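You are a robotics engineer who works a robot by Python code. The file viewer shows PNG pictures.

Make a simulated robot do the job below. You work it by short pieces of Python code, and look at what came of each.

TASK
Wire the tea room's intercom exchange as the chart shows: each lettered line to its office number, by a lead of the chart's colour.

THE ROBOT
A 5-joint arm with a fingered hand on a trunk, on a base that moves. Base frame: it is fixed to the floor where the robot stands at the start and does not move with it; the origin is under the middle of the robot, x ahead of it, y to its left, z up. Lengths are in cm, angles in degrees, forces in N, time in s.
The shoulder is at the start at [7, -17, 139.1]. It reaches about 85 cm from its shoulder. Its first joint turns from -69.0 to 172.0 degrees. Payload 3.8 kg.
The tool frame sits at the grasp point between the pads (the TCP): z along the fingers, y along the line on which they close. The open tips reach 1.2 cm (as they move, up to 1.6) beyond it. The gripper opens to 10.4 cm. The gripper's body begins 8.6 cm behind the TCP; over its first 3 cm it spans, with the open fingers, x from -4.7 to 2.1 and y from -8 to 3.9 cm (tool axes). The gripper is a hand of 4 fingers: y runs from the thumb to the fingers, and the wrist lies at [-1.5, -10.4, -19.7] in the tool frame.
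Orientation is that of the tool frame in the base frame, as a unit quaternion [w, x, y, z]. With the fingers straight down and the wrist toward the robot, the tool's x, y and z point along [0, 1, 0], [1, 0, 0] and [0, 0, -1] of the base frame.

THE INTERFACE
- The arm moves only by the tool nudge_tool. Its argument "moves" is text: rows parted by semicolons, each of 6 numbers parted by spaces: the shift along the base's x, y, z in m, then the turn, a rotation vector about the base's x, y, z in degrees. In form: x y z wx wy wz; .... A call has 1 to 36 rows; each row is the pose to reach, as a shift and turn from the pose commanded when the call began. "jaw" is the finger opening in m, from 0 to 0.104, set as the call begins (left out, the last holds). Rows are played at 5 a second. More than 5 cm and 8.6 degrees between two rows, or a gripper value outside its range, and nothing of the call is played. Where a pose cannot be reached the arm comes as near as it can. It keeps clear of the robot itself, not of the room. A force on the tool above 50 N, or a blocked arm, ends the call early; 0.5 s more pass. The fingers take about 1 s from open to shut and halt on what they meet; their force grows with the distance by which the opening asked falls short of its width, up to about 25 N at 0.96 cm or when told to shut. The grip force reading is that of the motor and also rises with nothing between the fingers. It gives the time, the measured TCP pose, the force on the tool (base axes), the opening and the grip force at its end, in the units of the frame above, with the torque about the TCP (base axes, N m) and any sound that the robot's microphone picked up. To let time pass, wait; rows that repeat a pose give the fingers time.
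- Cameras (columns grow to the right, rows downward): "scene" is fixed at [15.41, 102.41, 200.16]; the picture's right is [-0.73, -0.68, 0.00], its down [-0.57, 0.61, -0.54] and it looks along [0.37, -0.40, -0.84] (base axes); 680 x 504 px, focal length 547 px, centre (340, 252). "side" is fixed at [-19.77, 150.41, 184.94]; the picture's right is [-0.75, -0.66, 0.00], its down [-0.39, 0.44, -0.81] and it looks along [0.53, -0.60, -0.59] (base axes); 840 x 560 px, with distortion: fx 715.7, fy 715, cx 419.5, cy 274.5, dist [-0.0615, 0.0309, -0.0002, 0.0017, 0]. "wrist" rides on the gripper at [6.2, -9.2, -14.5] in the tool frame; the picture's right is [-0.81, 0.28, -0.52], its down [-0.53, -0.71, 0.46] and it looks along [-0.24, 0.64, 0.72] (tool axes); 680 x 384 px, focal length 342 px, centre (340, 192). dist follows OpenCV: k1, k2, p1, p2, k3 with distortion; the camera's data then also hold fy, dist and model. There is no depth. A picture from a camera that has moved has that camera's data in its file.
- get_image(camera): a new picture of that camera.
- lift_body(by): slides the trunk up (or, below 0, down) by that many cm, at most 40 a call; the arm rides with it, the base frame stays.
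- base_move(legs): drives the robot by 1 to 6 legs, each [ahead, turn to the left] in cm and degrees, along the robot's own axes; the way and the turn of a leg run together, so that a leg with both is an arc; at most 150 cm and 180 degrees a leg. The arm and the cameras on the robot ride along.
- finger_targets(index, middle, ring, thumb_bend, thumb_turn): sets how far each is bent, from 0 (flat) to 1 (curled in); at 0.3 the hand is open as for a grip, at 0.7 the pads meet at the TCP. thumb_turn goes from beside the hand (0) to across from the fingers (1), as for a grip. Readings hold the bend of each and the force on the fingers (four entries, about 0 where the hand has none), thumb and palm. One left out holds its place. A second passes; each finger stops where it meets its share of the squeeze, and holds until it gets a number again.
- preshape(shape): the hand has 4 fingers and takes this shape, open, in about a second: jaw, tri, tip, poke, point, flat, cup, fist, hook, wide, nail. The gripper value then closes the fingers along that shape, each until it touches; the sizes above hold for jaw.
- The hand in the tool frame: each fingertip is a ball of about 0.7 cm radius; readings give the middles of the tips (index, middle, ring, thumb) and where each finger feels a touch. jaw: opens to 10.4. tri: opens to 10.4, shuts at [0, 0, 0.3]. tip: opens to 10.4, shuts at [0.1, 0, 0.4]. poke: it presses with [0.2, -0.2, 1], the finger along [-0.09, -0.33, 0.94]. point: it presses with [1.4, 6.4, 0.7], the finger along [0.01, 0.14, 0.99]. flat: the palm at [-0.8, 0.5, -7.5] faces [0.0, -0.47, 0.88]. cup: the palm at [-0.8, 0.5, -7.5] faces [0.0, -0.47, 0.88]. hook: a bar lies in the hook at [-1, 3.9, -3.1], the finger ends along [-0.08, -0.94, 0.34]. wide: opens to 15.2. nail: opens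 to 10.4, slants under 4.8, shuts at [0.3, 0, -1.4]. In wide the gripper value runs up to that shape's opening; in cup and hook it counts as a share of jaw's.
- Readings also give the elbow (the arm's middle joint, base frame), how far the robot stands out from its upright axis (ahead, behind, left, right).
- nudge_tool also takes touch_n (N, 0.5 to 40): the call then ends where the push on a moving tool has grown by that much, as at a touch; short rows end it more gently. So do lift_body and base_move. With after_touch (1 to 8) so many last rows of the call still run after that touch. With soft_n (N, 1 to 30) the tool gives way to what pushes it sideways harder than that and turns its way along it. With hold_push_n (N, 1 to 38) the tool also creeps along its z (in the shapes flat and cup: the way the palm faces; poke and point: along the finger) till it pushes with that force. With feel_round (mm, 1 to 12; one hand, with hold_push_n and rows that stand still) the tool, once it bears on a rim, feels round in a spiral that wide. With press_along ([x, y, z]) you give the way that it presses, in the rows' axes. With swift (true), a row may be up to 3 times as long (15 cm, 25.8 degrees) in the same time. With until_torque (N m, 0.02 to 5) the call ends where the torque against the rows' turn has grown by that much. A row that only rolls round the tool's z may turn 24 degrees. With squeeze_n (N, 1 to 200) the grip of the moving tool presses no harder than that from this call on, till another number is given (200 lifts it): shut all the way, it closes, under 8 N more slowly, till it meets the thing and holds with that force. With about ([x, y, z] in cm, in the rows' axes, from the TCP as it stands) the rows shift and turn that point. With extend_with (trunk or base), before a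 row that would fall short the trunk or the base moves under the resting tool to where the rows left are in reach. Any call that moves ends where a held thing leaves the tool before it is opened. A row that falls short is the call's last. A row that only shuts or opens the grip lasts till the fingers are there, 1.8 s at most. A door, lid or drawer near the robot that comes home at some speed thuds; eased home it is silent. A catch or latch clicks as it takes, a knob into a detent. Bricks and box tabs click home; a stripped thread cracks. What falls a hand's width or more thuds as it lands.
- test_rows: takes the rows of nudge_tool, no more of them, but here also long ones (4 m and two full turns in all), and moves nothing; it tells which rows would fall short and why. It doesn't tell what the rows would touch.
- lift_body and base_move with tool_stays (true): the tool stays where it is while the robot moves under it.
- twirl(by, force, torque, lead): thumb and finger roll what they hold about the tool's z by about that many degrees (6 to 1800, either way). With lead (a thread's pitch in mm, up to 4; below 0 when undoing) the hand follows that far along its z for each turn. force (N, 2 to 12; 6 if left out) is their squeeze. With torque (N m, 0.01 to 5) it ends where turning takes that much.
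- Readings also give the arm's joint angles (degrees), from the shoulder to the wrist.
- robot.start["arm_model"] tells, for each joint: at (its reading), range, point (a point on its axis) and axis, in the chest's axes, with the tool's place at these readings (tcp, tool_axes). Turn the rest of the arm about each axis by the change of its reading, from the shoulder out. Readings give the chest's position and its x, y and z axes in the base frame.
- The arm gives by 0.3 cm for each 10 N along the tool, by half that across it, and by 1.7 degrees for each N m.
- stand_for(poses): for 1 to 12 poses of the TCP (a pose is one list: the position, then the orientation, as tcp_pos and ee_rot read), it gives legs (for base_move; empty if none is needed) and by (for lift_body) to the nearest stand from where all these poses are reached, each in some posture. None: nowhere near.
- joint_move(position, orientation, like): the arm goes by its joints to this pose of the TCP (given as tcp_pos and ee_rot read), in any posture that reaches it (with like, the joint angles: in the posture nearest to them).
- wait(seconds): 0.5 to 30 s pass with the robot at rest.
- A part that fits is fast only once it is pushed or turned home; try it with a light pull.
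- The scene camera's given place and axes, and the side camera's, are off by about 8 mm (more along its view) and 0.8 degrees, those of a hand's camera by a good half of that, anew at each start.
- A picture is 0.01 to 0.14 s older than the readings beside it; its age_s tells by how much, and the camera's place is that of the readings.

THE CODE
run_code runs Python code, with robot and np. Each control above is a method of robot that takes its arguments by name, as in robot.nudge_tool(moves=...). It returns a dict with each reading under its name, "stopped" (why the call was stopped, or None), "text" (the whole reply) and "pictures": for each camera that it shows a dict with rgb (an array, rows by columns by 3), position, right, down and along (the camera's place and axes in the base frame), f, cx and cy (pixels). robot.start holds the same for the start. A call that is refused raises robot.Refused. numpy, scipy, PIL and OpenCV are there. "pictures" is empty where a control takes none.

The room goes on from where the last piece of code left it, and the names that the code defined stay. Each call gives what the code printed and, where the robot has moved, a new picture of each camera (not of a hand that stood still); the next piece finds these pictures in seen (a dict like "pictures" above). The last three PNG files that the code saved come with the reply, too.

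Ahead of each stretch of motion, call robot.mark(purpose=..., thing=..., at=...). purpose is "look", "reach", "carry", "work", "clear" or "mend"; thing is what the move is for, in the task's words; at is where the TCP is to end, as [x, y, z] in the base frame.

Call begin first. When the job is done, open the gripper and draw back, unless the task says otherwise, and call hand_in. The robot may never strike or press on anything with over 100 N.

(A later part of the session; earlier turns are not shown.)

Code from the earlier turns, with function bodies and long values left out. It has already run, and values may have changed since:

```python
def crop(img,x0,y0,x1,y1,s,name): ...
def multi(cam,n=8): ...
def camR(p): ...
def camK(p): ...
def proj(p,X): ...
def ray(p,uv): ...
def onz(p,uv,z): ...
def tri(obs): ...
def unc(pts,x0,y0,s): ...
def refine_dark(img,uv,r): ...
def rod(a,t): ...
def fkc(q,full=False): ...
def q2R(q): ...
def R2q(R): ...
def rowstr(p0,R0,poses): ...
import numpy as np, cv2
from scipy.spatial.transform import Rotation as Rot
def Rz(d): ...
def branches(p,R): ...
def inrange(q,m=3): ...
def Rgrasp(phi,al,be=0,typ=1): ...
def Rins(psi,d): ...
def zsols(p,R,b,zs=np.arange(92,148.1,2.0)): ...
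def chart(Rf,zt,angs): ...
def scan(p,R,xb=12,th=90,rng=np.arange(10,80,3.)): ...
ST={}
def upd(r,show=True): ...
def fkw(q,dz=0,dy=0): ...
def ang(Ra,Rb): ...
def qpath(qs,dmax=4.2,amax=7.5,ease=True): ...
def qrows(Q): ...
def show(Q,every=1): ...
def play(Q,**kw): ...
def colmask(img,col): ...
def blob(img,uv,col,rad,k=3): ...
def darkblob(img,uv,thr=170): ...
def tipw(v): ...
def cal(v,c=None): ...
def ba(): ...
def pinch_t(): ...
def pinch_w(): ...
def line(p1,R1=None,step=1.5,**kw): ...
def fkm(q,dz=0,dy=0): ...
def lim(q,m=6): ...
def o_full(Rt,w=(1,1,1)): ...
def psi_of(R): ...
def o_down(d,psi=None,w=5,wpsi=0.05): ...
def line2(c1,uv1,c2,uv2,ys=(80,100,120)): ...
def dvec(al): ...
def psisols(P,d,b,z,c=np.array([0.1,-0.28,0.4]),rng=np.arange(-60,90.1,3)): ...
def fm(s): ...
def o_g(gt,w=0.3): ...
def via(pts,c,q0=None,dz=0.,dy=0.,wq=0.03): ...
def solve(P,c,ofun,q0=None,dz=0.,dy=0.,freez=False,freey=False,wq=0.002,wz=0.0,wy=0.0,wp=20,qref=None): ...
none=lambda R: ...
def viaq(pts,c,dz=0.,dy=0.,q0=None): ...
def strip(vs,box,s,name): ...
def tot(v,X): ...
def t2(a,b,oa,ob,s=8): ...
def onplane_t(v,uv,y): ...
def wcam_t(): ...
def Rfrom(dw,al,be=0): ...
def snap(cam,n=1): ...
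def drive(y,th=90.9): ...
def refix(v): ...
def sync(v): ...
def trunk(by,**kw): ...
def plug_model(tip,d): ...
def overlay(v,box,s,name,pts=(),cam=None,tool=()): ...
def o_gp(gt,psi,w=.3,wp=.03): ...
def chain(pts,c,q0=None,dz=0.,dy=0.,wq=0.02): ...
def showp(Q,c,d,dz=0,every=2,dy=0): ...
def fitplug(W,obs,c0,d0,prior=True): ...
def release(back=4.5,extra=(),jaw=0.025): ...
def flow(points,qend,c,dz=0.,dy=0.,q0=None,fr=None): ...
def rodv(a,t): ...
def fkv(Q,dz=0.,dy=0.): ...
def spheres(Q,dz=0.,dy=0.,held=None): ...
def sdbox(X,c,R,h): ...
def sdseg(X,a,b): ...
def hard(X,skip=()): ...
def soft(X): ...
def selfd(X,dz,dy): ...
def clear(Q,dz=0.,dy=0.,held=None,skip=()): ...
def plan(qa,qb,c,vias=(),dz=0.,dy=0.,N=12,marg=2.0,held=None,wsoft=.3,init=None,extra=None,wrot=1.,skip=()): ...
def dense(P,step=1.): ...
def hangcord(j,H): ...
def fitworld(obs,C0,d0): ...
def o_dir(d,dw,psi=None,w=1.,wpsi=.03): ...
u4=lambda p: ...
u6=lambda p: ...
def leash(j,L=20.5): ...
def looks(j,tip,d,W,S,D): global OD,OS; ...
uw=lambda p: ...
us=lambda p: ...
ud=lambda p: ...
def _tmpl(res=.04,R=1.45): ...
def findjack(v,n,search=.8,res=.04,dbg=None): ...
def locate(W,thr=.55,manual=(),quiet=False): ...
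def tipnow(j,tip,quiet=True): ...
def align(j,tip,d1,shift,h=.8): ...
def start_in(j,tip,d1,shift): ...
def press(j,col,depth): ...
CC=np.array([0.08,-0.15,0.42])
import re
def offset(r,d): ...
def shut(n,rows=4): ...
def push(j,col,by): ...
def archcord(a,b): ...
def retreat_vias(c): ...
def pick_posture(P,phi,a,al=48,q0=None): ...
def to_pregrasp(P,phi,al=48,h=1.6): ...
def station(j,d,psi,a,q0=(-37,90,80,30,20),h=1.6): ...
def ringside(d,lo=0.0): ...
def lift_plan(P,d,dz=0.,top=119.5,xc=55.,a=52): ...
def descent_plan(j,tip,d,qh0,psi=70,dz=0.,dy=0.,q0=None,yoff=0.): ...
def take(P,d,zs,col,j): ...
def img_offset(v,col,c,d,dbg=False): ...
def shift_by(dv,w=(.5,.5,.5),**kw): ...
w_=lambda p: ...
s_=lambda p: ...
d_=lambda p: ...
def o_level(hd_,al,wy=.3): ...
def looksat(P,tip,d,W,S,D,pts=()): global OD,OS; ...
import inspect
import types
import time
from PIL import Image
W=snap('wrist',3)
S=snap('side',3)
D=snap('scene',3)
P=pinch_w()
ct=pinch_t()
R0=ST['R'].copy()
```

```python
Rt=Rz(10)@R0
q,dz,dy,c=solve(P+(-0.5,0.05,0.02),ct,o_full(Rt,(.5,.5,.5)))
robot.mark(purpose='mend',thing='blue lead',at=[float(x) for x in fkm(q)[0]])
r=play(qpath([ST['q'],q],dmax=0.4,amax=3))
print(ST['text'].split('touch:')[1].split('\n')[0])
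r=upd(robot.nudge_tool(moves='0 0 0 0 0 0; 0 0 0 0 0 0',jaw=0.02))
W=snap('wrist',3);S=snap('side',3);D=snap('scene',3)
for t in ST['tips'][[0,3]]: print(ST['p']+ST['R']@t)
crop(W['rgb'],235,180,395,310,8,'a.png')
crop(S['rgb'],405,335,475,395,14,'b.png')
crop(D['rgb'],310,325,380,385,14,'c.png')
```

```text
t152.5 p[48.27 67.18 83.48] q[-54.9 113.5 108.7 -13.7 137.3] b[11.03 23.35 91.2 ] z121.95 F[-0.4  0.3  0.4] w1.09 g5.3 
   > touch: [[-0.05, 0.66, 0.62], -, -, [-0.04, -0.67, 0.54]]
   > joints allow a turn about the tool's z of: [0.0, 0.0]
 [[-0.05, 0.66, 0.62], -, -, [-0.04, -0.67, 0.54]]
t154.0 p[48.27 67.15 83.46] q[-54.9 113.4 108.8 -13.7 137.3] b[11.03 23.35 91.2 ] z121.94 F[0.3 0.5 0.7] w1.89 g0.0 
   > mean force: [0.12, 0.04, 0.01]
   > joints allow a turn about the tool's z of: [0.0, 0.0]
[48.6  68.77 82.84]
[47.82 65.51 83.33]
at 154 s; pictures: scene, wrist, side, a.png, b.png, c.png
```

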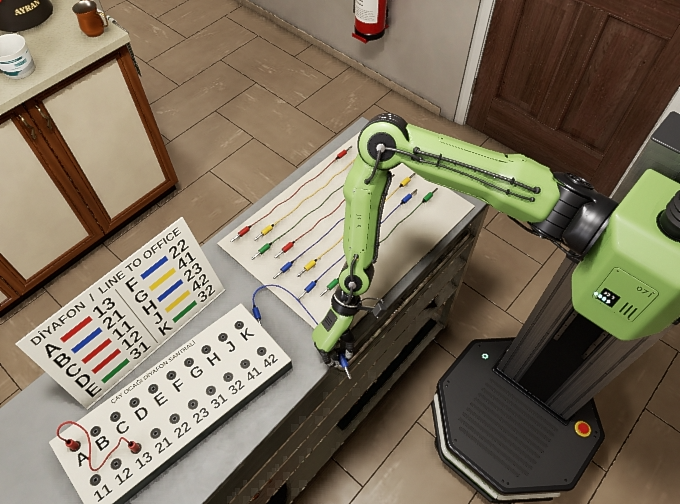

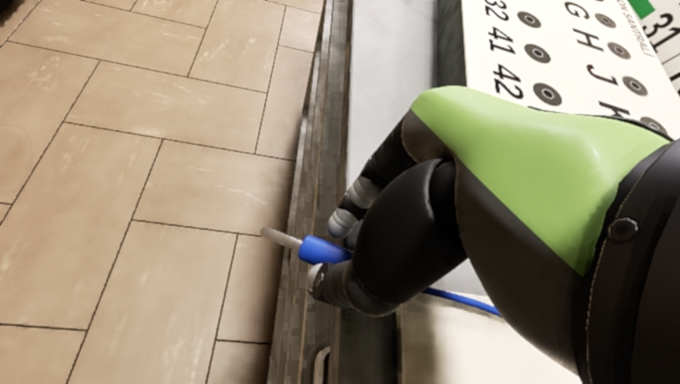

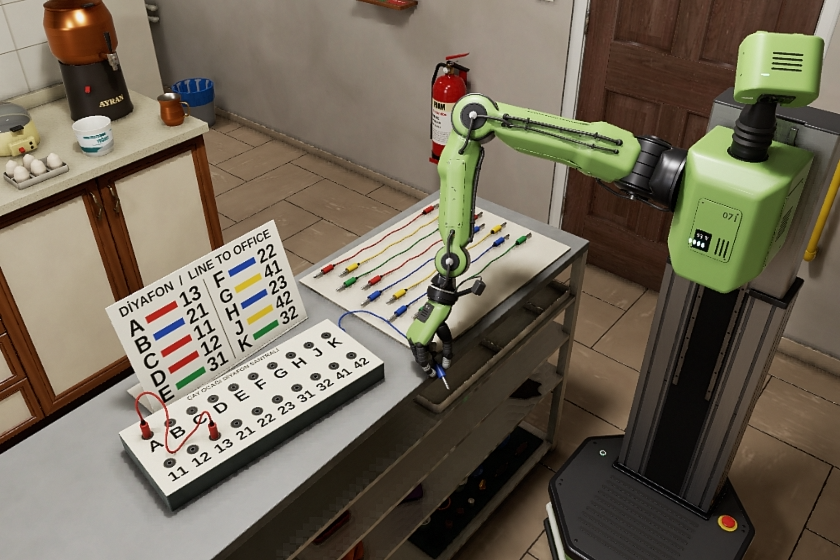

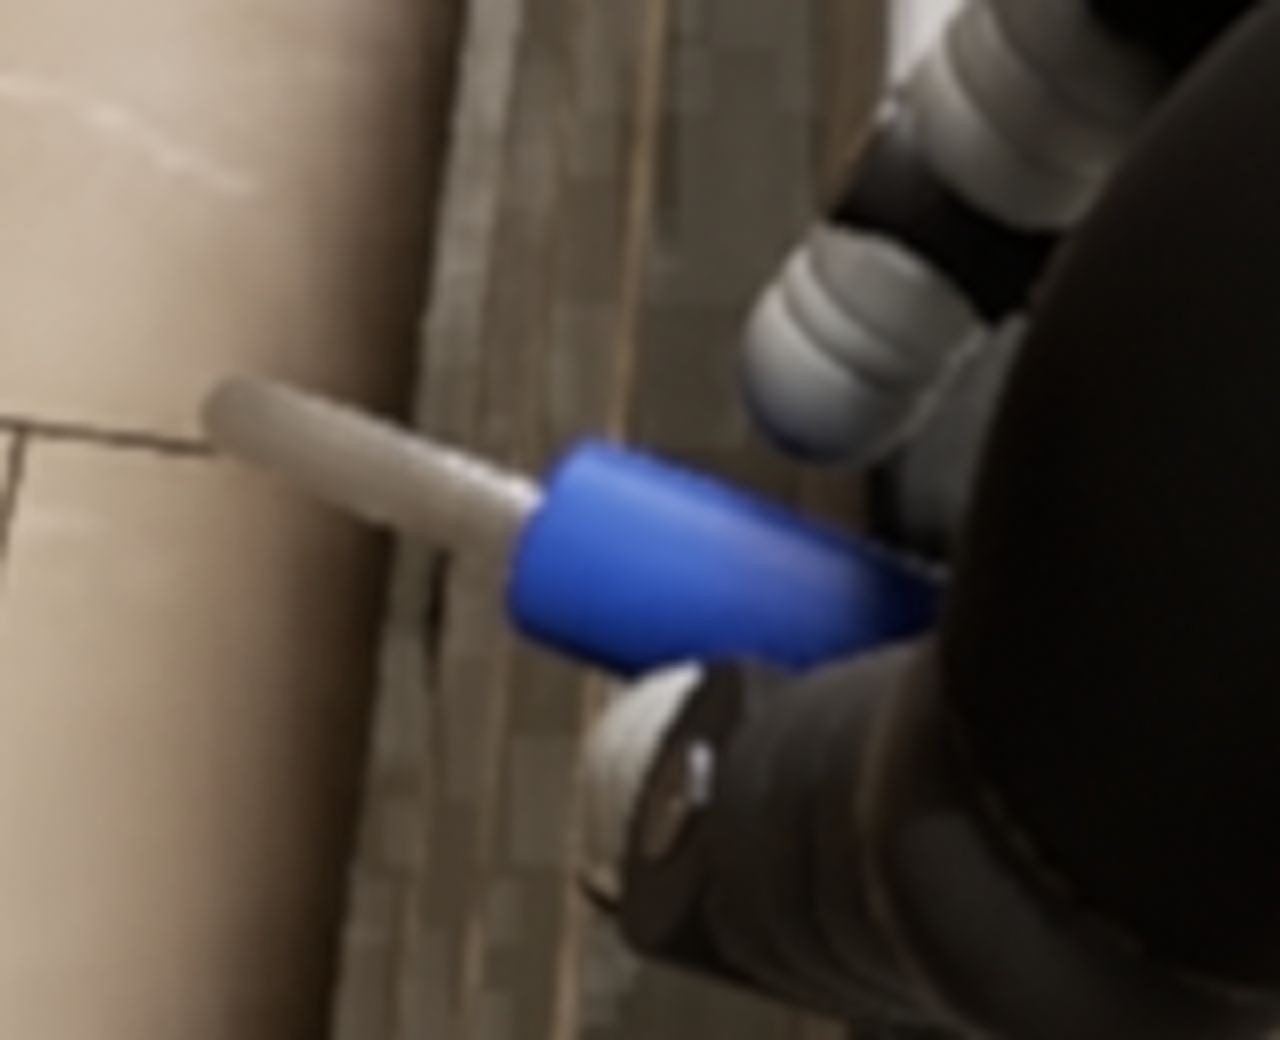

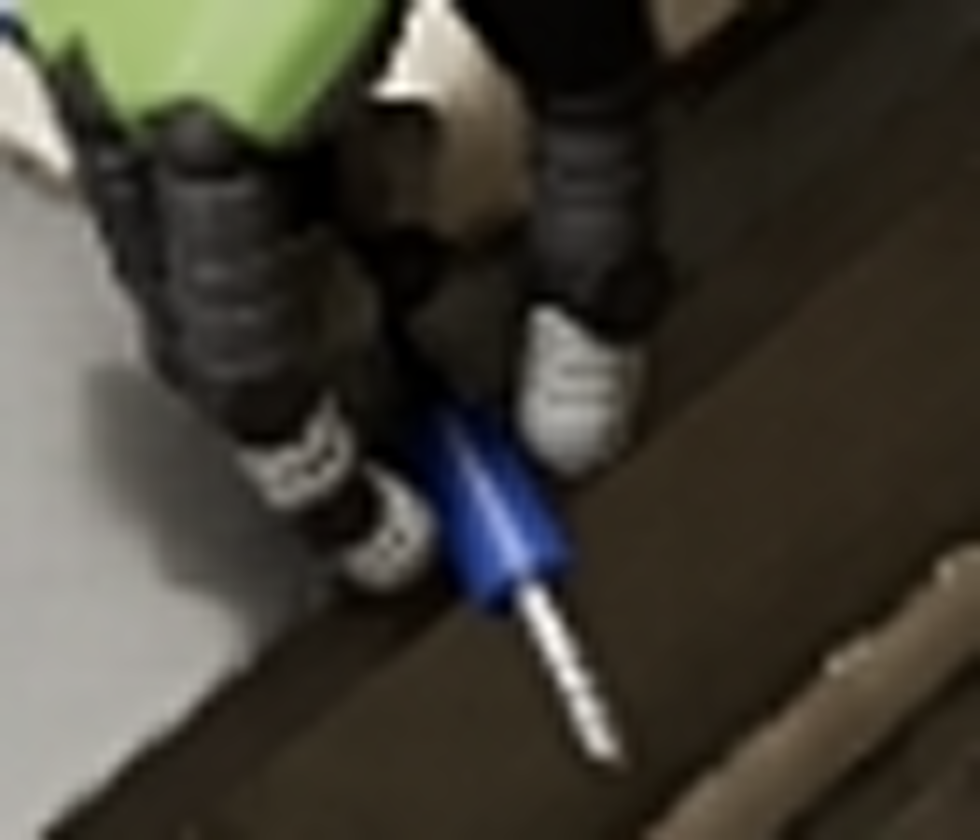

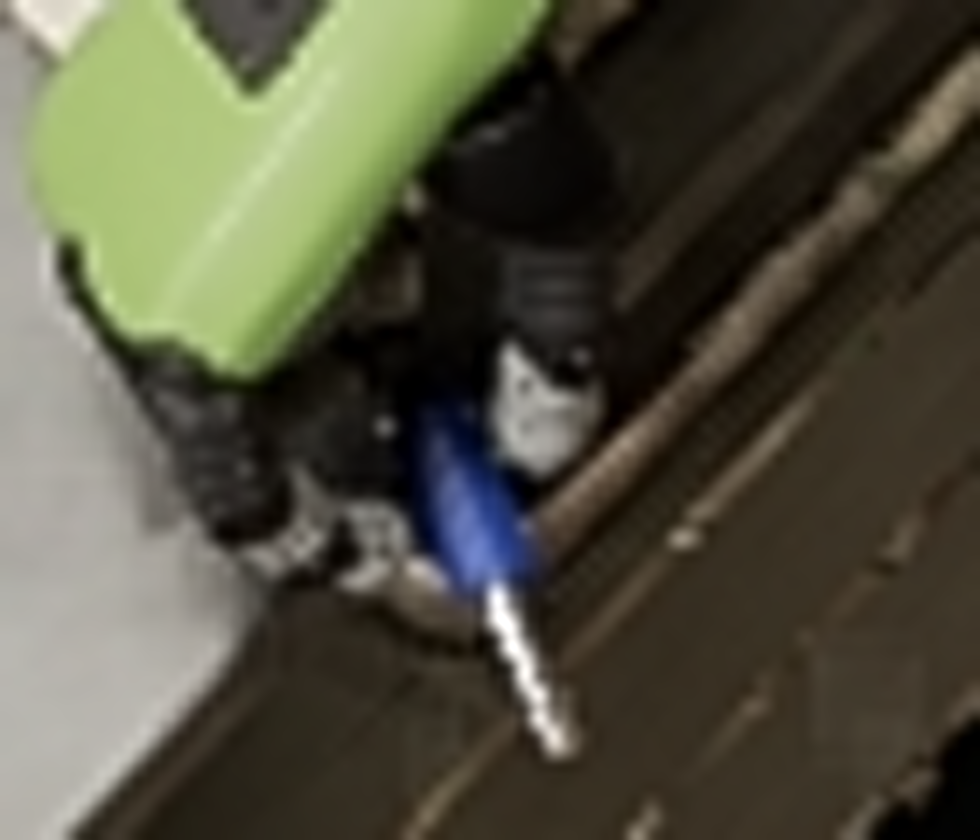

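```python
uw=lambda x,y: unc([(x,y)],235,180,8)[0]
us=lambda x,y: unc([(x,y)],405,335,14)[0]
ud=lambda x,y: unc([(x,y)],310,325,14)[0]
obs=[(W,0.3,uw(238,412),0.5),(W,None,uw(480,510),0.4),(W,None,uw(750,595),0.7),(W,3.0,uw(575,545),1.5),
     (S,0.15,us(607,752),0.5),(S,2.85,us(524,580),0.5),(S,None,us(455,440),0.7),
     (D,0.15,ud(560,745),0.6),(D,2.85,ud(497,585),0.7),(D,None,ud(445,430),0.8)]
out=fitworld(obs,np.array([48.2,66.9,82.7]),np.array([-.87,.3,-.39]))
print(out)
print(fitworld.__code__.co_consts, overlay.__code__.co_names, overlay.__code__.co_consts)
```

```text
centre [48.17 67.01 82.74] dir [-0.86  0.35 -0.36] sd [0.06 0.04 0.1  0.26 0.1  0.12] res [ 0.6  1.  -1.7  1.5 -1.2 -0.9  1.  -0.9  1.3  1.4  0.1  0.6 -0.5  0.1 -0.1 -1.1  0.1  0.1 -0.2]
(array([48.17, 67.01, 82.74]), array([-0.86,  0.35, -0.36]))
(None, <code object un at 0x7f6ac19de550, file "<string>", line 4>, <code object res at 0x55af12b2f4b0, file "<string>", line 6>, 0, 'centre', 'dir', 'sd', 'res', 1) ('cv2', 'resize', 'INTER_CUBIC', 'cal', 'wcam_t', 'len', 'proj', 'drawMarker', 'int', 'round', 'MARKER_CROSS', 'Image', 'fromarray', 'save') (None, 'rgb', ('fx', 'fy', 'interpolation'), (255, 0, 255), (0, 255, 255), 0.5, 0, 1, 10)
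at 154 s; pictures: none, as the robot has not moved
```

```python
C,dw=out
def tworld(): return [ST['p']+ST['R']@t for t in ST['tips'][[0,3]]]
def ov3(C,dw,W,S,D,hw=(80,65),hs=(35,30)):
    ims=[]
    for v,h,s in ((W,hw,5),(S,hs,11),(D,hs,11)):
        pc=proj(cal(v),C[None])[0]
        box=(int(pc[0]-h[0]),int(pc[1]-h[1]),int(pc[0]+h[0]),int(pc[1]+h[1]))
        im=cv2.resize(np.clip(v['rgb'],0,255).astype('uint8')[box[1]:box[3],box[0]:box[2]],None,fx=s,fy=s,interpolation=cv2.INTER_CUBIC)
        def pp(X):
            u=proj(cal(v),np.atleast_2d(X))
            return ((u-box[:2]+0.5)*s-0.5)
        e1=np.cross(dw,C-np.array(cal(v)['position']));e1/=np.linalg.norm(e1)
        for (s0,s1,r_) in ((-1.5,1.5,.7),(1.5,4.35,.3)):
            for sg in (-1,1):
                a,b=pp(np.array([C+dw*s0+sg*r_*e1,C+dw*s1+sg*r_*e1]))
                cv2.line(im,tuple(int(x) for x in a),tuple(int(x) for x in b),(255,0,255),1)
        for t in tworld():
            a=pp(t)[0];e=np.cross([0,0,1.],t-np.array(cal(v)['position']));e/=np.linalg.norm(e)
            rr=np.linalg.norm(pp(t+e*.6)[0]-a)
            cv2.circle(im,tuple(int(x) for x in a),int(rr),(0,255,255),1)
        ims.append(im)
    H=max(i.shape[0] for i in ims)
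    Image.fromarray(np.hstack([np.pad(i,((0,H-i.shape[0]),(0,0),(0,0))) for i in ims])).save('a.png')
import cv2
ov3(C,dw,W,S,D)
Ct=ST['R'].T@(C-ST['p']);dt=ST['R'].T@dw
print(Ct,dt,np.degrees(np.arctan2(dt[0],dt[2])))
```

```text
[-0.15 -0.07  0.72] [0.79 0.16 0.59] 52.97001007686235
at 154 s; pictures: none, as the robot has not moved
```

```python
import os
print(os.getcwd(),os.path.getmtime('a.png'),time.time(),Image.open('a.png').size)
im=Image.open('a.png').copy();im.resize((1900,int(1900*im.size[1]/im.size[0]))).save('b.png')
```

```text
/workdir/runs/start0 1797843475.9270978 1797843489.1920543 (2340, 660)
at 154 s; pictures: b.png
```

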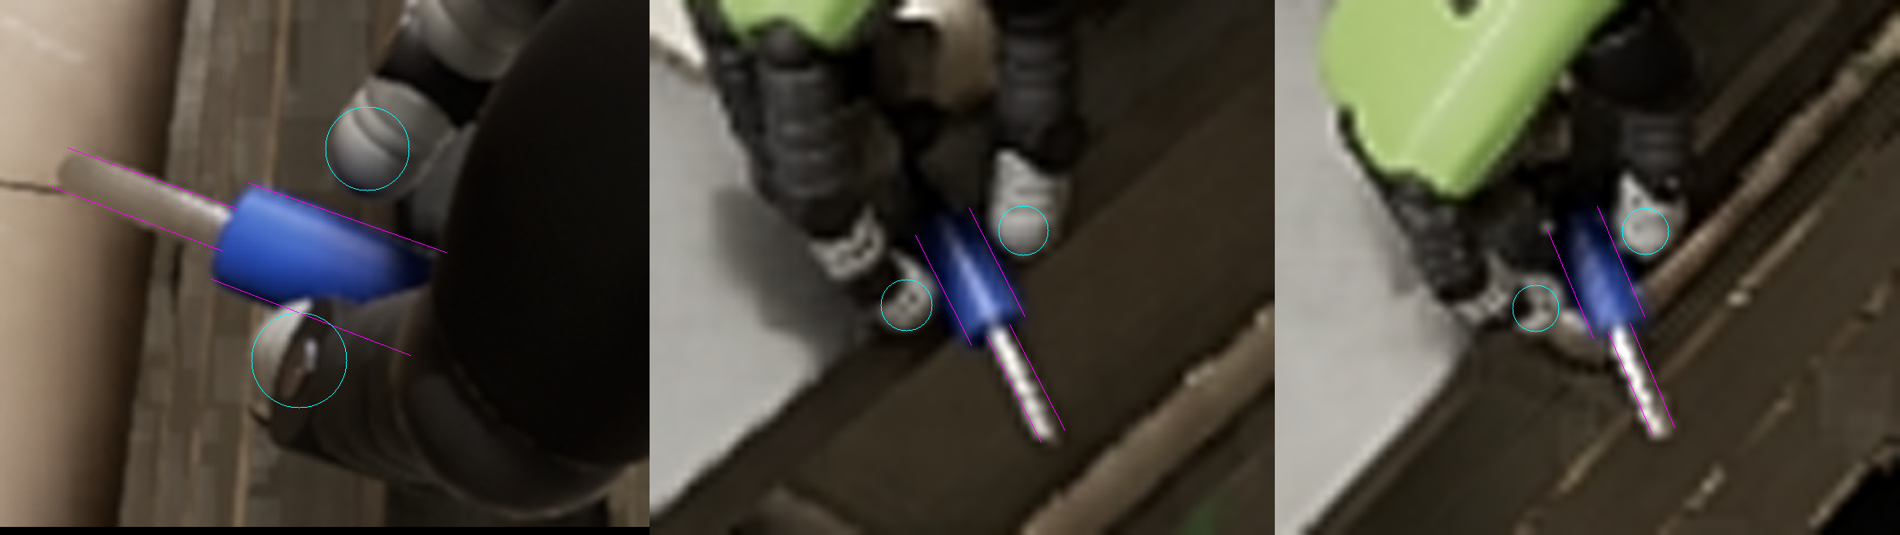

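```python
r=trunk(-0.58,touch_n=1.2)
print(tworld())
if not r['stopped']:
    r=shut(5.5,4)
    print(offset(r,dt),ST['tips'][[0,3]],np.linalg.norm(ST['tips'][0]-ST['tips'][3]))
W=snap('wrist',3);S=snap('side',3);D=snap('scene',3)
def ov3s(*a,**k):
    ov3(*a,**k);im=Image.open('a.png').copy();im.resize((1900,int(1900*im.size[1]/im.size[0]))).save('a.png')
ov3s(C,dw,W,S,D)
```

```text
t155.1 p[48.38 67.17 83.12] q[-54.9 113.4 108.7 -13.7 137.3] b[11.03 23.35 91.2 ] z121.64 F[-0.7 -0.3  0.2] w1.89 g0.1 STOP: the force on the tool changed by as much as was asked; the commanded pose is now the measured one
   > stopped: the force on the tool changed by as much as was asked; the commanded pose is now the measured one
[array([48.71, 68.8 , 82.5 ]), array([47.93, 65.53, 82.99])]
at 155 s; pictures: scene, wrist, side, a.png
```

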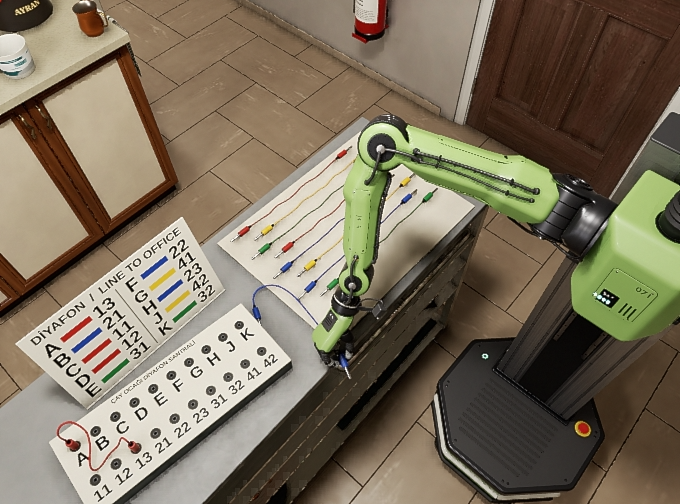

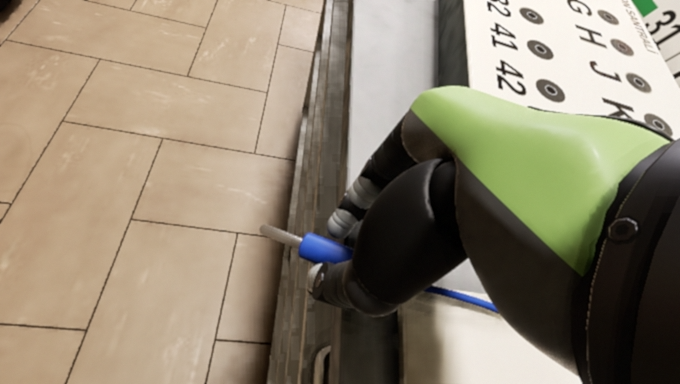

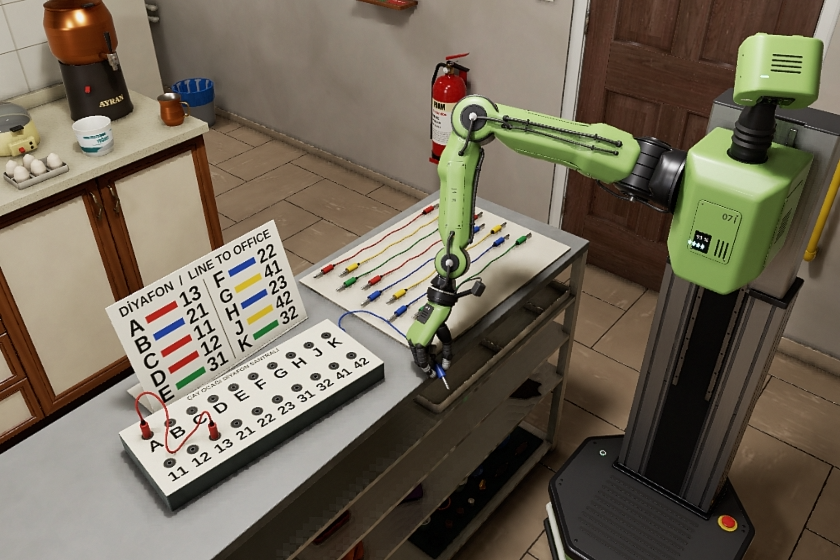

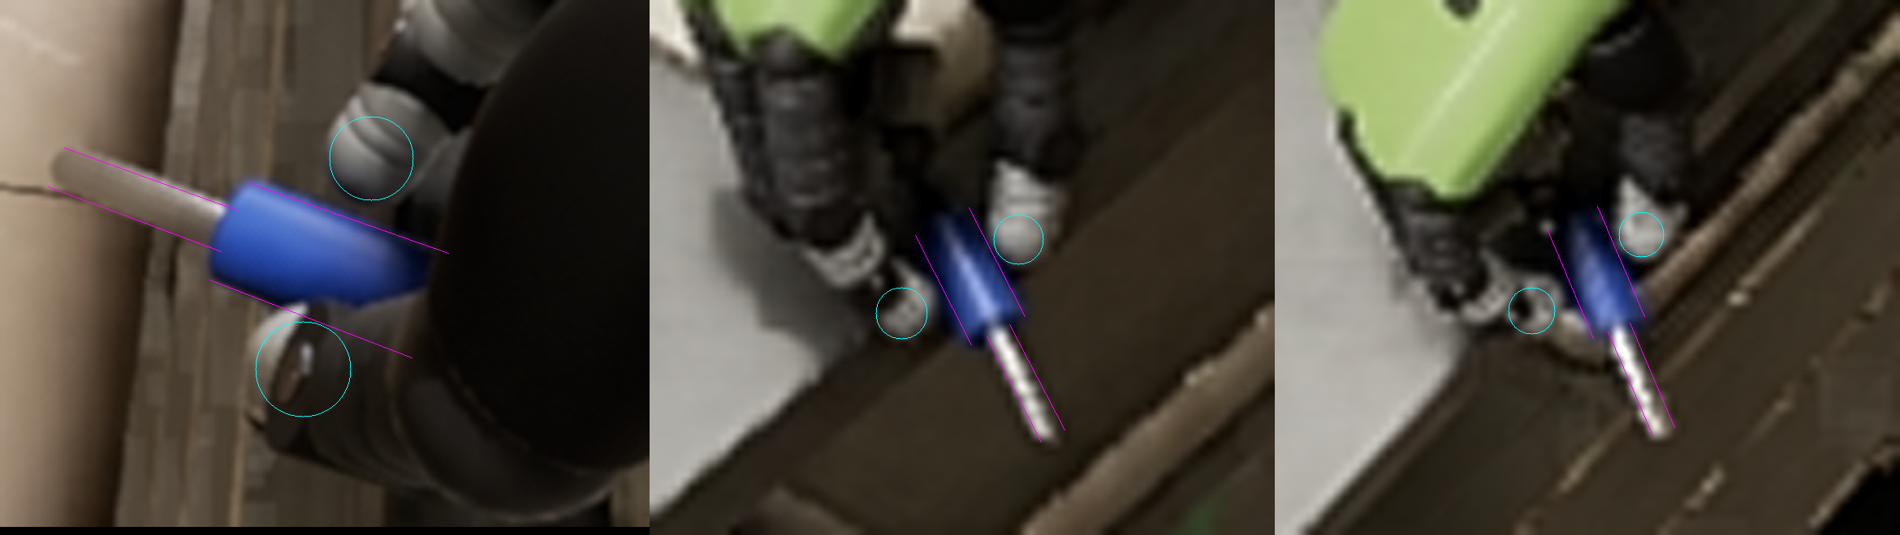

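```python
r=shift_by((-0.15,0.0,-0.27),touch_n=2.5)
print(tworld())
r=shut(5.5,4)
print(offset(r,dt),ST['tips'][[0,3]],np.linalg.norm(ST['tips'][0]-ST['tips'][3]))
W=snap('wrist',3);S=snap('side',3);D=snap('scene',3)
ov3s(C,dw,W,S,D)
```

```text
t155.7 p[48.22 67.1  82.87] q[-55.9 115.1 108.5 -13.6 138.9] b[11.03 23.35 91.2 ] z121.60 F[ 0.6 -0.4 -0.4] w1.89 g0.0 
   > joints allow a turn about the tool's z of: [0.0, 0.0]
[array([48.56, 68.71, 82.22]), array([47.77, 65.46, 82.77])]
t157.1 p[48.22 67.06 82.86] q[-55.9 115.2 108.5 -13.7 138.9] b[11.03 23.35 91.2 ] z121.60 F[ 0.1 -0.2  0.1] w1.09 g5.6 
   > mean force: [-0.03, -0.22, 0.16]
   > touch: [[0.02, 0.63, 0.52], -, -, [-0.09, -0.76, 0.22]]
   > joints allow a turn about the tool's z of: [0.0, 0.0]
0.08907459611745946 [[ 0.02  1.09  0.39]
 [ 0.02 -1.36  0.34]] 2.4505101509685696
at 157 s; pictures: scene, wrist, side, a.png
```

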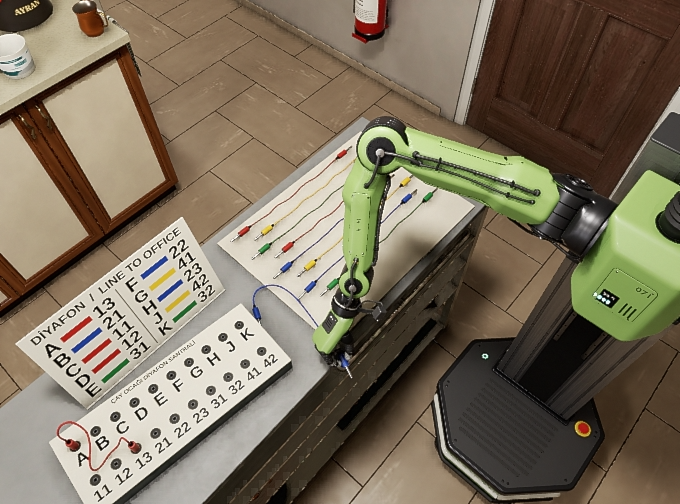

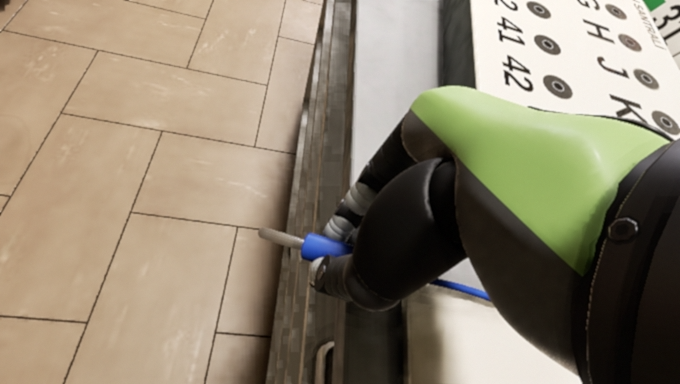

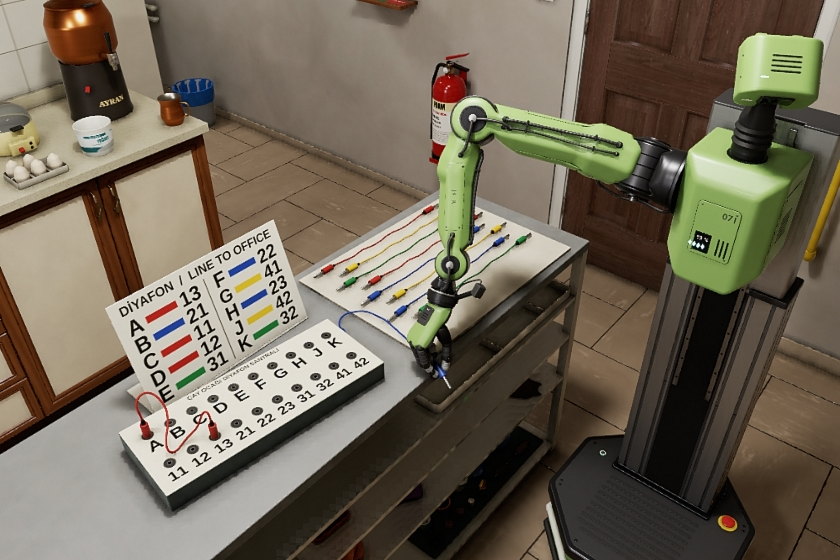

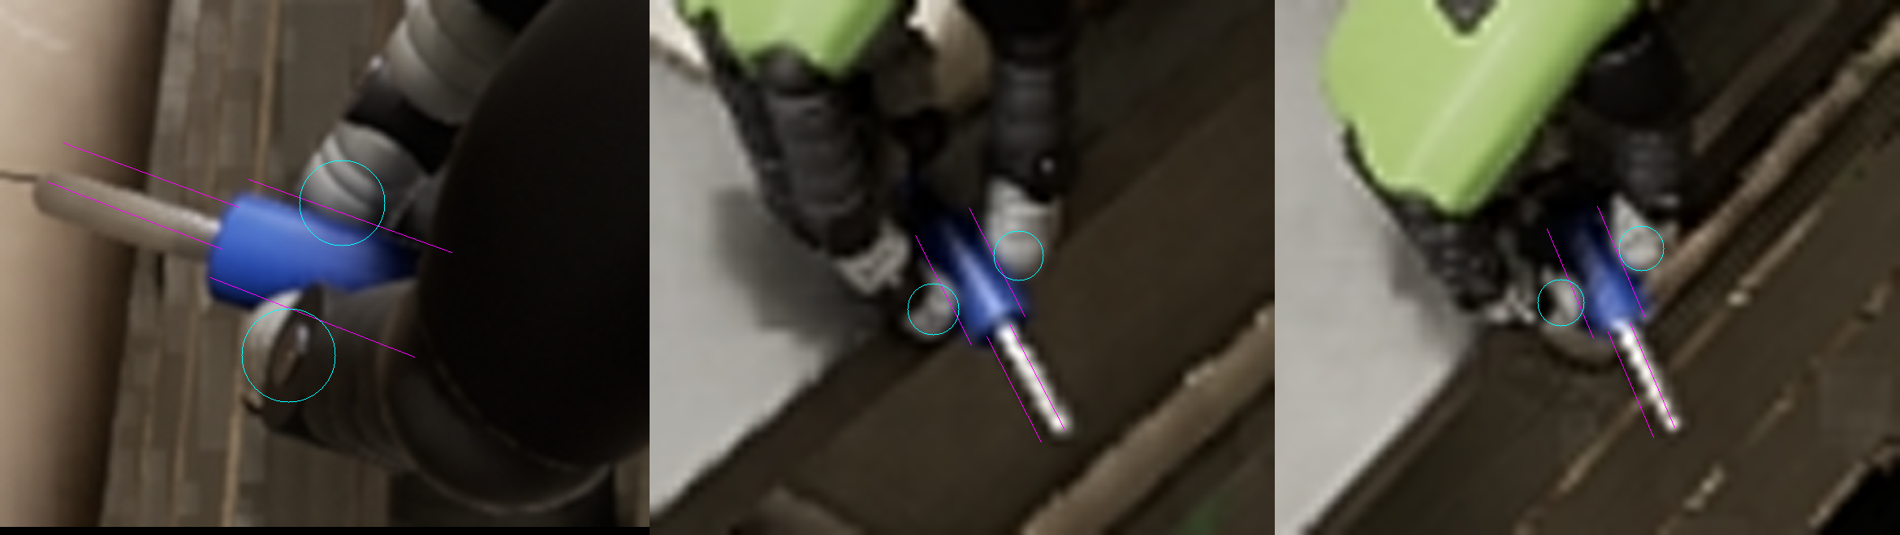

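```python
crop(W['rgb'],235,180,395,310,8,'a.png')
crop(S['rgb'],405,335,475,395,14,'b.png')
crop(D['rgb'],310,325,380,385,14,'c.png')
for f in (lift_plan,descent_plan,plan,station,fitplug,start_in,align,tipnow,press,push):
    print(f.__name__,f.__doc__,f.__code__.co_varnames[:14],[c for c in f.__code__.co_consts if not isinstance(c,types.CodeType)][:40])
```

```text
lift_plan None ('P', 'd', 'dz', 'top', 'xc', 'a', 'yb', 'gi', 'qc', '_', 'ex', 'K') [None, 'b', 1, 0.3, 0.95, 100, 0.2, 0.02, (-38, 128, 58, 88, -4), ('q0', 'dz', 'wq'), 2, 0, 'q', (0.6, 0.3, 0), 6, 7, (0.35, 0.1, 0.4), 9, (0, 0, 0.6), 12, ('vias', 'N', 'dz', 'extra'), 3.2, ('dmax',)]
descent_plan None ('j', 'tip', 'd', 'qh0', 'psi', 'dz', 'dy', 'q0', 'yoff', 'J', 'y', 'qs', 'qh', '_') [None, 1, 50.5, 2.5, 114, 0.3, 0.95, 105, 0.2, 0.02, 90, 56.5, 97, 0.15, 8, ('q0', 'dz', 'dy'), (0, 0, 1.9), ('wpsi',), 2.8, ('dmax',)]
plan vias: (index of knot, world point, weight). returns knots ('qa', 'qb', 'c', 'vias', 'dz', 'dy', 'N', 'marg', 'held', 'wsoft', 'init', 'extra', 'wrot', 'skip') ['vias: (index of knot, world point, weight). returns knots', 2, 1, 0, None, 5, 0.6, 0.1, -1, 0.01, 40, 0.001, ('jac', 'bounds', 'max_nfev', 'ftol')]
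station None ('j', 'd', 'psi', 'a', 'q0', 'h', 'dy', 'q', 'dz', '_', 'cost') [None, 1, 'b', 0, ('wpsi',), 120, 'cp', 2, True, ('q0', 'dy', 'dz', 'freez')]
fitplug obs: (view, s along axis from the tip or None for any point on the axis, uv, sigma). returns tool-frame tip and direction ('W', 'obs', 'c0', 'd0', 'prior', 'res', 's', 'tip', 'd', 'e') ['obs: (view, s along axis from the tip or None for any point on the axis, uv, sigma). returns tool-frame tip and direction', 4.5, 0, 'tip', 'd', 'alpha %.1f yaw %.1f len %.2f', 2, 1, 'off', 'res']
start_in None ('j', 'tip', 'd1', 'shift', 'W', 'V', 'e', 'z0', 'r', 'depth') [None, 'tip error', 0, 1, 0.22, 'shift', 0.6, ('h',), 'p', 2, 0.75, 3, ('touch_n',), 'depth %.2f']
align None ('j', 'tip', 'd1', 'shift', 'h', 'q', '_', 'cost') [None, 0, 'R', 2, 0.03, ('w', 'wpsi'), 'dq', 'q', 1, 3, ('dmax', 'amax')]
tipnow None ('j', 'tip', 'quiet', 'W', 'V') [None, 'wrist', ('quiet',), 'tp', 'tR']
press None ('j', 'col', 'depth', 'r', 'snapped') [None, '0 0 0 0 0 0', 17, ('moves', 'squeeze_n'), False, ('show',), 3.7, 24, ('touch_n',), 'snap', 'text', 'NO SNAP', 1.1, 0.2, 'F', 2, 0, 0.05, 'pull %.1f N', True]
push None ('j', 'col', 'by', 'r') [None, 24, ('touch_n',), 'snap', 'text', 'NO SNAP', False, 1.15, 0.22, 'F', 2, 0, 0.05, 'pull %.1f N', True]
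at 157 s; pictures: a.png, b.png, c.png
```

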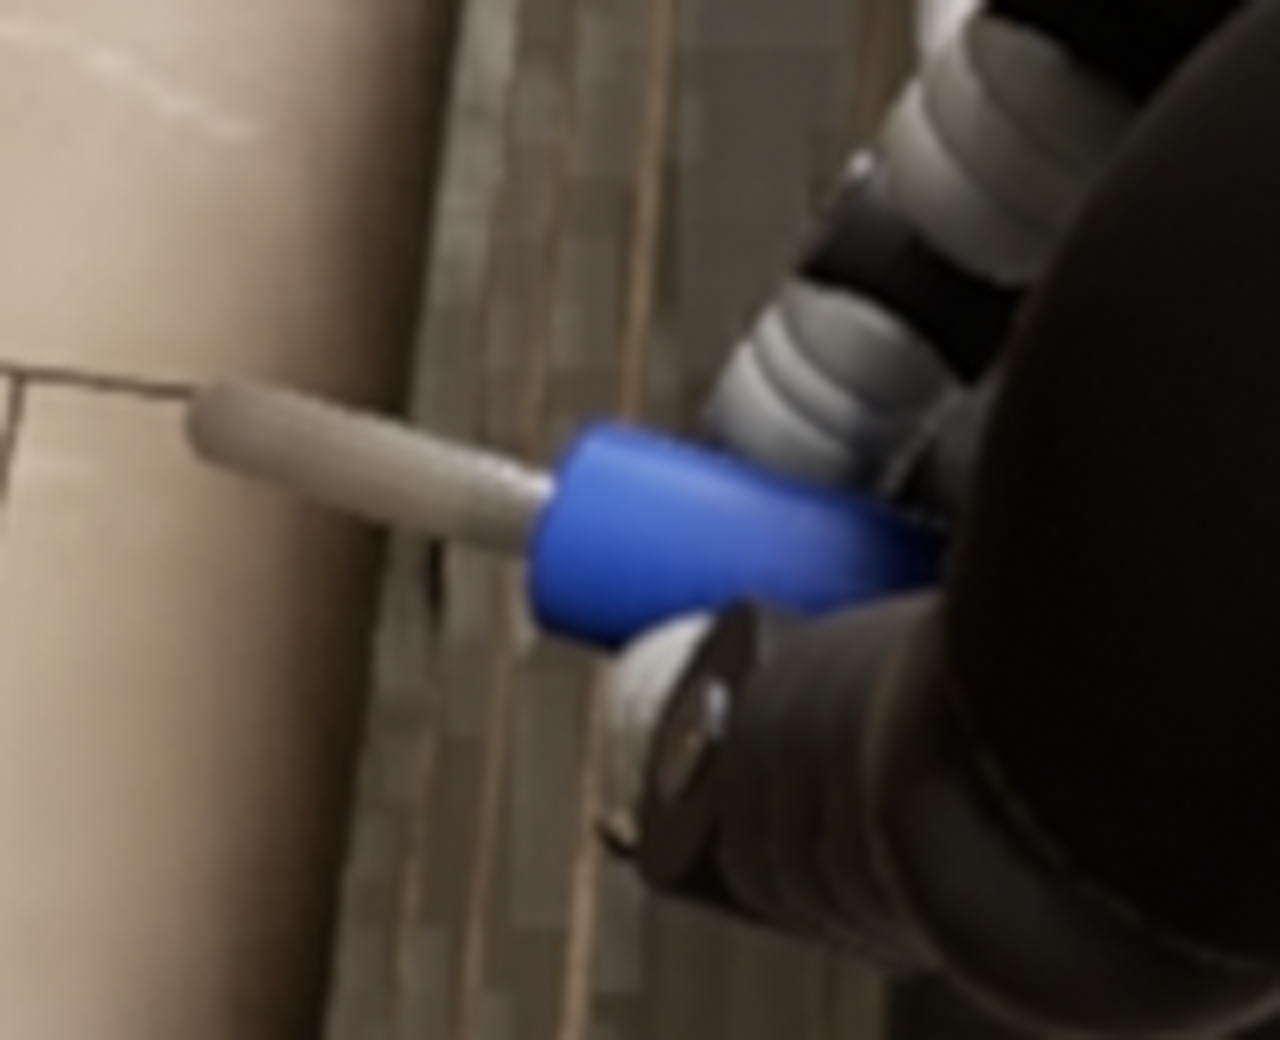

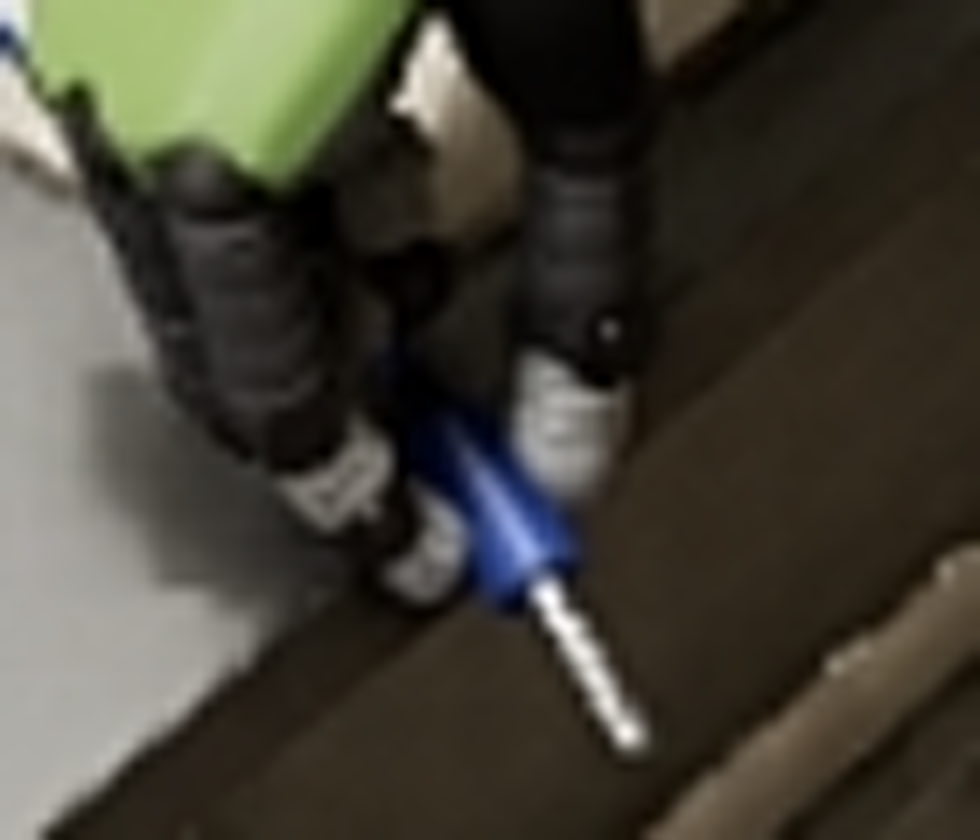

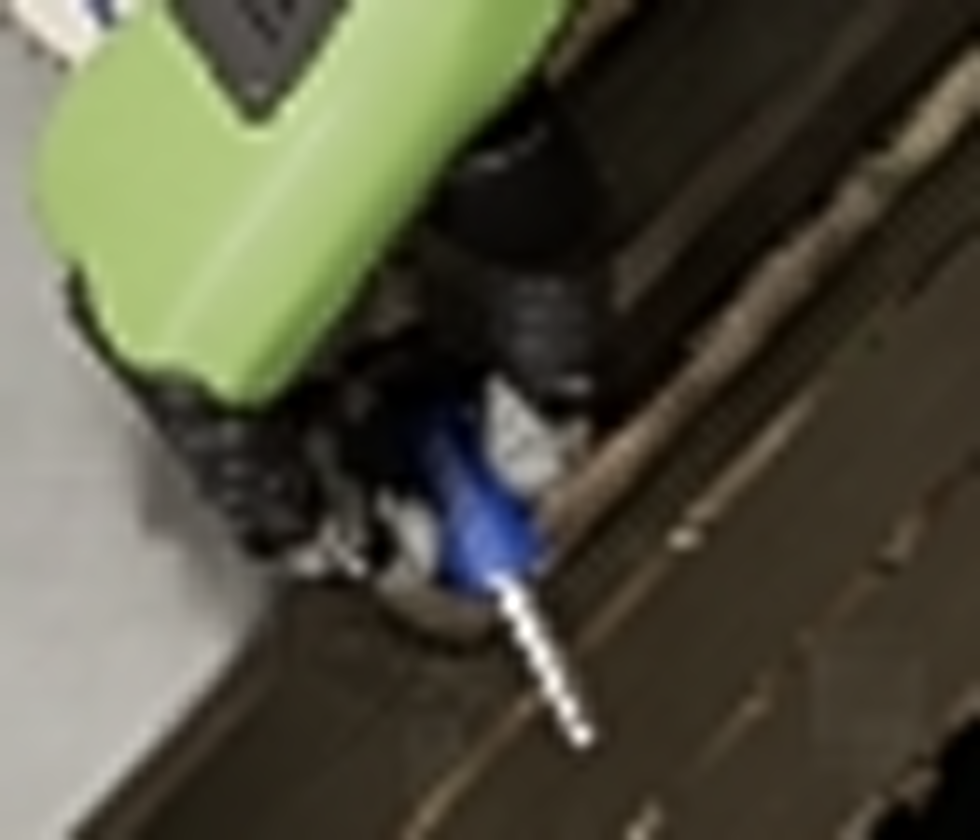

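```python
obs=[(W,0.3,uw(226,421),0.5),(W,None,uw(490,500),0.4),(W,None,uw(700,553),0.8),(W,3.0,uw(598,530),1.5),
     (S,0.15,us(633,741),0.5),(S,2.85,us(538,580),0.5),(S,None,us(462,450),0.8),
     (D,0.15,ud(583,738),0.6),(D,2.85,ud(503,578),0.7)]
C,dw=fitworld(obs,C,dw)
Ct=W['tR'].T@(C-W['tp']);dt=W['tR'].T@dw
al=np.degrees(np.arctan2(dt[0],dt[2]));n=np.array([-dt[2],0,dt[0]]);n/=np.linalg.norm(n)
print(Ct,dt,al,'offset',(Ct-pinch_t())@n,'along',(Ct-pinch_t())@dt)
print(ST['p'],W['tp'])
import dis,io
def dd(f):
    s=io.StringIO();dis.dis(f,file=s);L=[l for l in s.getvalue().split('\n')]
    out=[]
    for l in L:
        m=re.search(r'\((.*)\)\s*$',l)
        op=re.search(r'[A-Z_]{4,}',l)
        if op and op.group() in('PRECALL','RESUME','PUSH_NULL','CACHE'):continue
        if re.match(r'\s{0,3}\d+\s',l) and not re.match(r'\s{6,}',l): out.append('\n')
        if op: out.append((('=' if op.group().startswith('STORE') else '')+m.group(1)) if m else op.group()[:9].lower())
    print(' '.join(out))
import re
dd(lift_plan);dd(descent_plan)
```

```text
centre [48.15 66.95 82.64] dir [-0.9   0.27 -0.34] sd [0.06 0.04 0.11 0.26 0.11 0.11] res [ 1.1  0.2 -0.8  0.8 -1.6 -0.6  1.1 -0.6  0.9  1.2 -0.6  0.8 -0.9  0.6  0.3 -0.1  0.1  0.3]
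[ 0.04 -0.07  0.33] [0.82 0.07 0.57] 54.86873241097233 offset -0.041093238598479645 along 0.001275422607918489
[48.22 67.06 82.86] [48.31 67.02 82.93]
g0 
 ST 'b' binary_su 1 binary_su =yb 0.3 Y * 0.95 d * + =gi 
 solve + NULL xc, yb a + top build_lis CC o_gp + NULL gi 100 0.2 0.02 call build_lis (-38, 128, 58, 88, -4) list_exte dz 0.02 ('q0', 'dz', 'wq') call_kw unpack_se =qc pop_top pop_top =_ 
 np array + NULL|self d 2 binary_su unary_neg 0 d 0 binary_su build_lis call =g0 
 g0 build_tup <code object ex at 0x7f6ac19ca5b0, file "<string>", line 6> make_func closure =ex 
 plan + NULL ST 'q' binary_su qc CC 2 P 0 binary_su P 1 binary_su 0 build_lis build_lis (0.6, 0.3, 0) list_exte build_tup 6 P 0 binary_su P 1 binary_su top 7 - build_lis build_lis (0.35, 0.1, 0.4) list_exte build_tup 9 0 0 top build_lis build_lis (0, 0, 0.6) list_exte build_tup build_lis 12 dz, ex ('vias', 'N', 'dz', 'extra') call_kw =K 
 qpath + NULL K 3.2 ('dmax',) call_kw return_va copy_free 
 np clip + NULL|self 117 Pp (Ellipsis, 2) binary_su - 10 / 0 1 call 0.45 * =need 
 np concatenate + NULL|self np maximum + NULL|self 0 need, R Ellipsis 2 None None build_sli build_tup binary_su unary_neg g0 @ - call None None build_sli None -1 build_sli build_tup binary_su 12 * np maximum + NULL|self 0 Pp (Ellipsis, 1) binary_su 68 - call 0.8 * build_lis 1 call return_va

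 PT j binary_su =J, J 1 binary_su yoff + =y 
 chain + NULL 50.5 y 2.5 + 114 build_lis o_gp + NULL 0.3 Y * 0.95 d * + 105 0.2 0.02 call build_tup 50.5 y 1 + 105 build_lis o_gp + NULL 0.3 Y * 0.95 d * + 90 0.2 0.02 call build_tup 56.5 y 0.3 + 97 build_lis o_gp + NULL 0.15 Y * d + psi 8 + 0.3 0.02 call build_tup build_lis CC q0, dz dy ('q0', 'dz', 'dy') call_kw =qs 
 solve + NULL J build_lis (0, 0, 1.9) list_exte + tip o_down + NULL d, psi 0.02 ('wpsi',) call_kw qh0, dz dy ('q0', 'dz', 'dy') call_kw unpack_se =qh pop_top =_, cost 
 qpath + NULL qs, qh build_lis + 2.8 ('dmax',) call_kw return_va
at 157 s; pictures: none, as the robot has not moved
```

```python
d1=dt.copy();tip=Ct+4.35*dt
for psi in (60,70,80):
  for a in (44,47,50):
    print(psi,a,station('21',d1,psi,a))
Q=lift_plan(pinch_w(),d1)
print(len(Q));showp(Q,CC,d1,every=2)
dd(showp)
```

```text
60 44 (array([-34.3 ,  71.85,  82.59,  19.12,  -5.62]), np.float64(130.0527201561388), np.float64(38.34473096162086), np.float64(0.002236438048521772))
60 47 (array([-33.11,  77.48,  84.84,  16.56,   0.12]), np.float64(126.3806978313422), np.float64(35.34473096162086), np.float64(0.0015423393363466738))
60 50 (array([-31.81,  83.92,  86.34,  14.85,   6.68]), np.float64(122.18242000707987), np.float64(32.34473096162086), np.float64(0.00102248592225228))
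70 44 (array([-36.6 ,  77.54,  78.16,  32.  ,  -5.77]), np.float64(127.66851176835115), np.float64(38.34473096162086), np.float64(0.001653940269182192))
70 47 (array([-34.82,  82.34,  79.52,  30.33,  -0.66]), np.float64(124.22880651138904), np.float64(35.34473096162086), np.float64(0.0009810316746369922))
70 50 (array([-32.85,  87.8 ,  80.27,  29.41,   5.15]), np.float64(120.16143053581918), np.float64(32.34473096162086), np.float64(0.00048611272049974187))
80 44 (array([-38.2 ,  83.13,  73.17,  45.08,  -6.31]), np.float64(124.64495925195499), np.float64(38.34473096162086), np.float64(0.0020299243605526643))
80 47 (array([-35.86,  87.49,  73.81,  44.24,  -1.37]), np.float64(121.11890701143722), np.float64(35.34473096162086), np.float64(0.001410910443201464))
80 50 (array([-33.18,  92.51,  73.84,  44.21,   4.32]), np.float64(116.76722250811508), np.float64(32.34473096162086), np.float64(0.001013474302385249))
27
[-55 115 107  -9 136] pinch [47.9 67.1 83. ] pin [-0.92  0.22 -0.32] g [-0.29  0.14  0.95] psi -166
[-50 112 101   8 125] pinch [47.8 67.8 85.7] pin [-0.97 -0.   -0.25] g [-0.36  0.11  0.93] psi -161
[-46 111  95  24 115] pinch [47.8 68.  89. ] pin [-0.96 -0.21 -0.2 ] g [-0.41  0.03  0.91] psi -160
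[-42 110  91  39 106] pinch [47.7 68.1 93.3] pin [-0.9  -0.4  -0.18] g [-0.41 -0.08  0.91] psi -161
[-37 111  87  53  98] pinch [47.7 68.1 98.3] pin [-0.8  -0.57 -0.2 ] g [-0.37 -0.2   0.91] psi -164
[-31 112  83  65  90] pinch [ 47.9  68.1 103.7] pin [-0.67 -0.68 -0.28] g [-0.27 -0.3   0.91] psi -170
[-26 114  80  75  82] pinch [ 48.3  67.8 109.2] pin [-0.53 -0.74 -0.41] g [-0.12 -0.37  0.92] psi 179
[-21 116  77  84  72] pinch [ 49.1  67.3 113.5] pin [-0.39 -0.74 -0.55] g [ 0.06 -0.39  0.92] psi 165
[-19 117  74  91  60] pinch [ 50.2  66.8 116.5] pin [-0.25 -0.68 -0.69] g [ 0.24 -0.37  0.9 ] psi 151
[-18 118  70  97  47] pinch [ 51.3  66.4 118.6] pin [-0.14 -0.57 -0.81] g [ 0.42 -0.3   0.85] psi 143
[-19 119  67 102  32] pinch [ 52.4  66.7 119.7] pin [-0.05 -0.4  -0.91] g [ 0.58 -0.2   0.79] psi 137
[-21 120  64 101  16] pinch [ 53.4  68.6 119.8] pin [ 0.02 -0.19 -0.98] g [ 0.71 -0.03  0.7 ] psi 131
[-23 122  63  96   2] pinch [ 54.1  71.9 119.6] pin [ 0.12  0.04 -0.99] g [0.77 0.18 0.61] psi 124
[-25 124  62  88  -7] pinch [ 55.   75.4 119.5] pin [ 0.22  0.19 -0.96] g [0.76 0.36 0.54] psi 117
[-25 124  62  88  -7] pinch [ 55.   75.4 119.5] pin [ 0.22  0.19 -0.96] g [0.76 0.36 0.54] psi 117

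 list + NULL Q None None every build_sli binary_su call Q -1 binary_su build_lis + get_iter to L2 =q 
 fkm + NULL q, dz dy call unpack_se =p, R print + NULL np round + NULL|self q call astype + NULL|self int call 'pinch' np round + NULL|self p, R c @ + 1 call 'pin' R, d @ 'g' R T build_lis (0, 0, -1) list_exte @ 'psi %.0f' psi_of + NULL R call % call pop_top to L1 
 end_for pop_top None
at 157 s; pictures: none, as the robot has not moved
```

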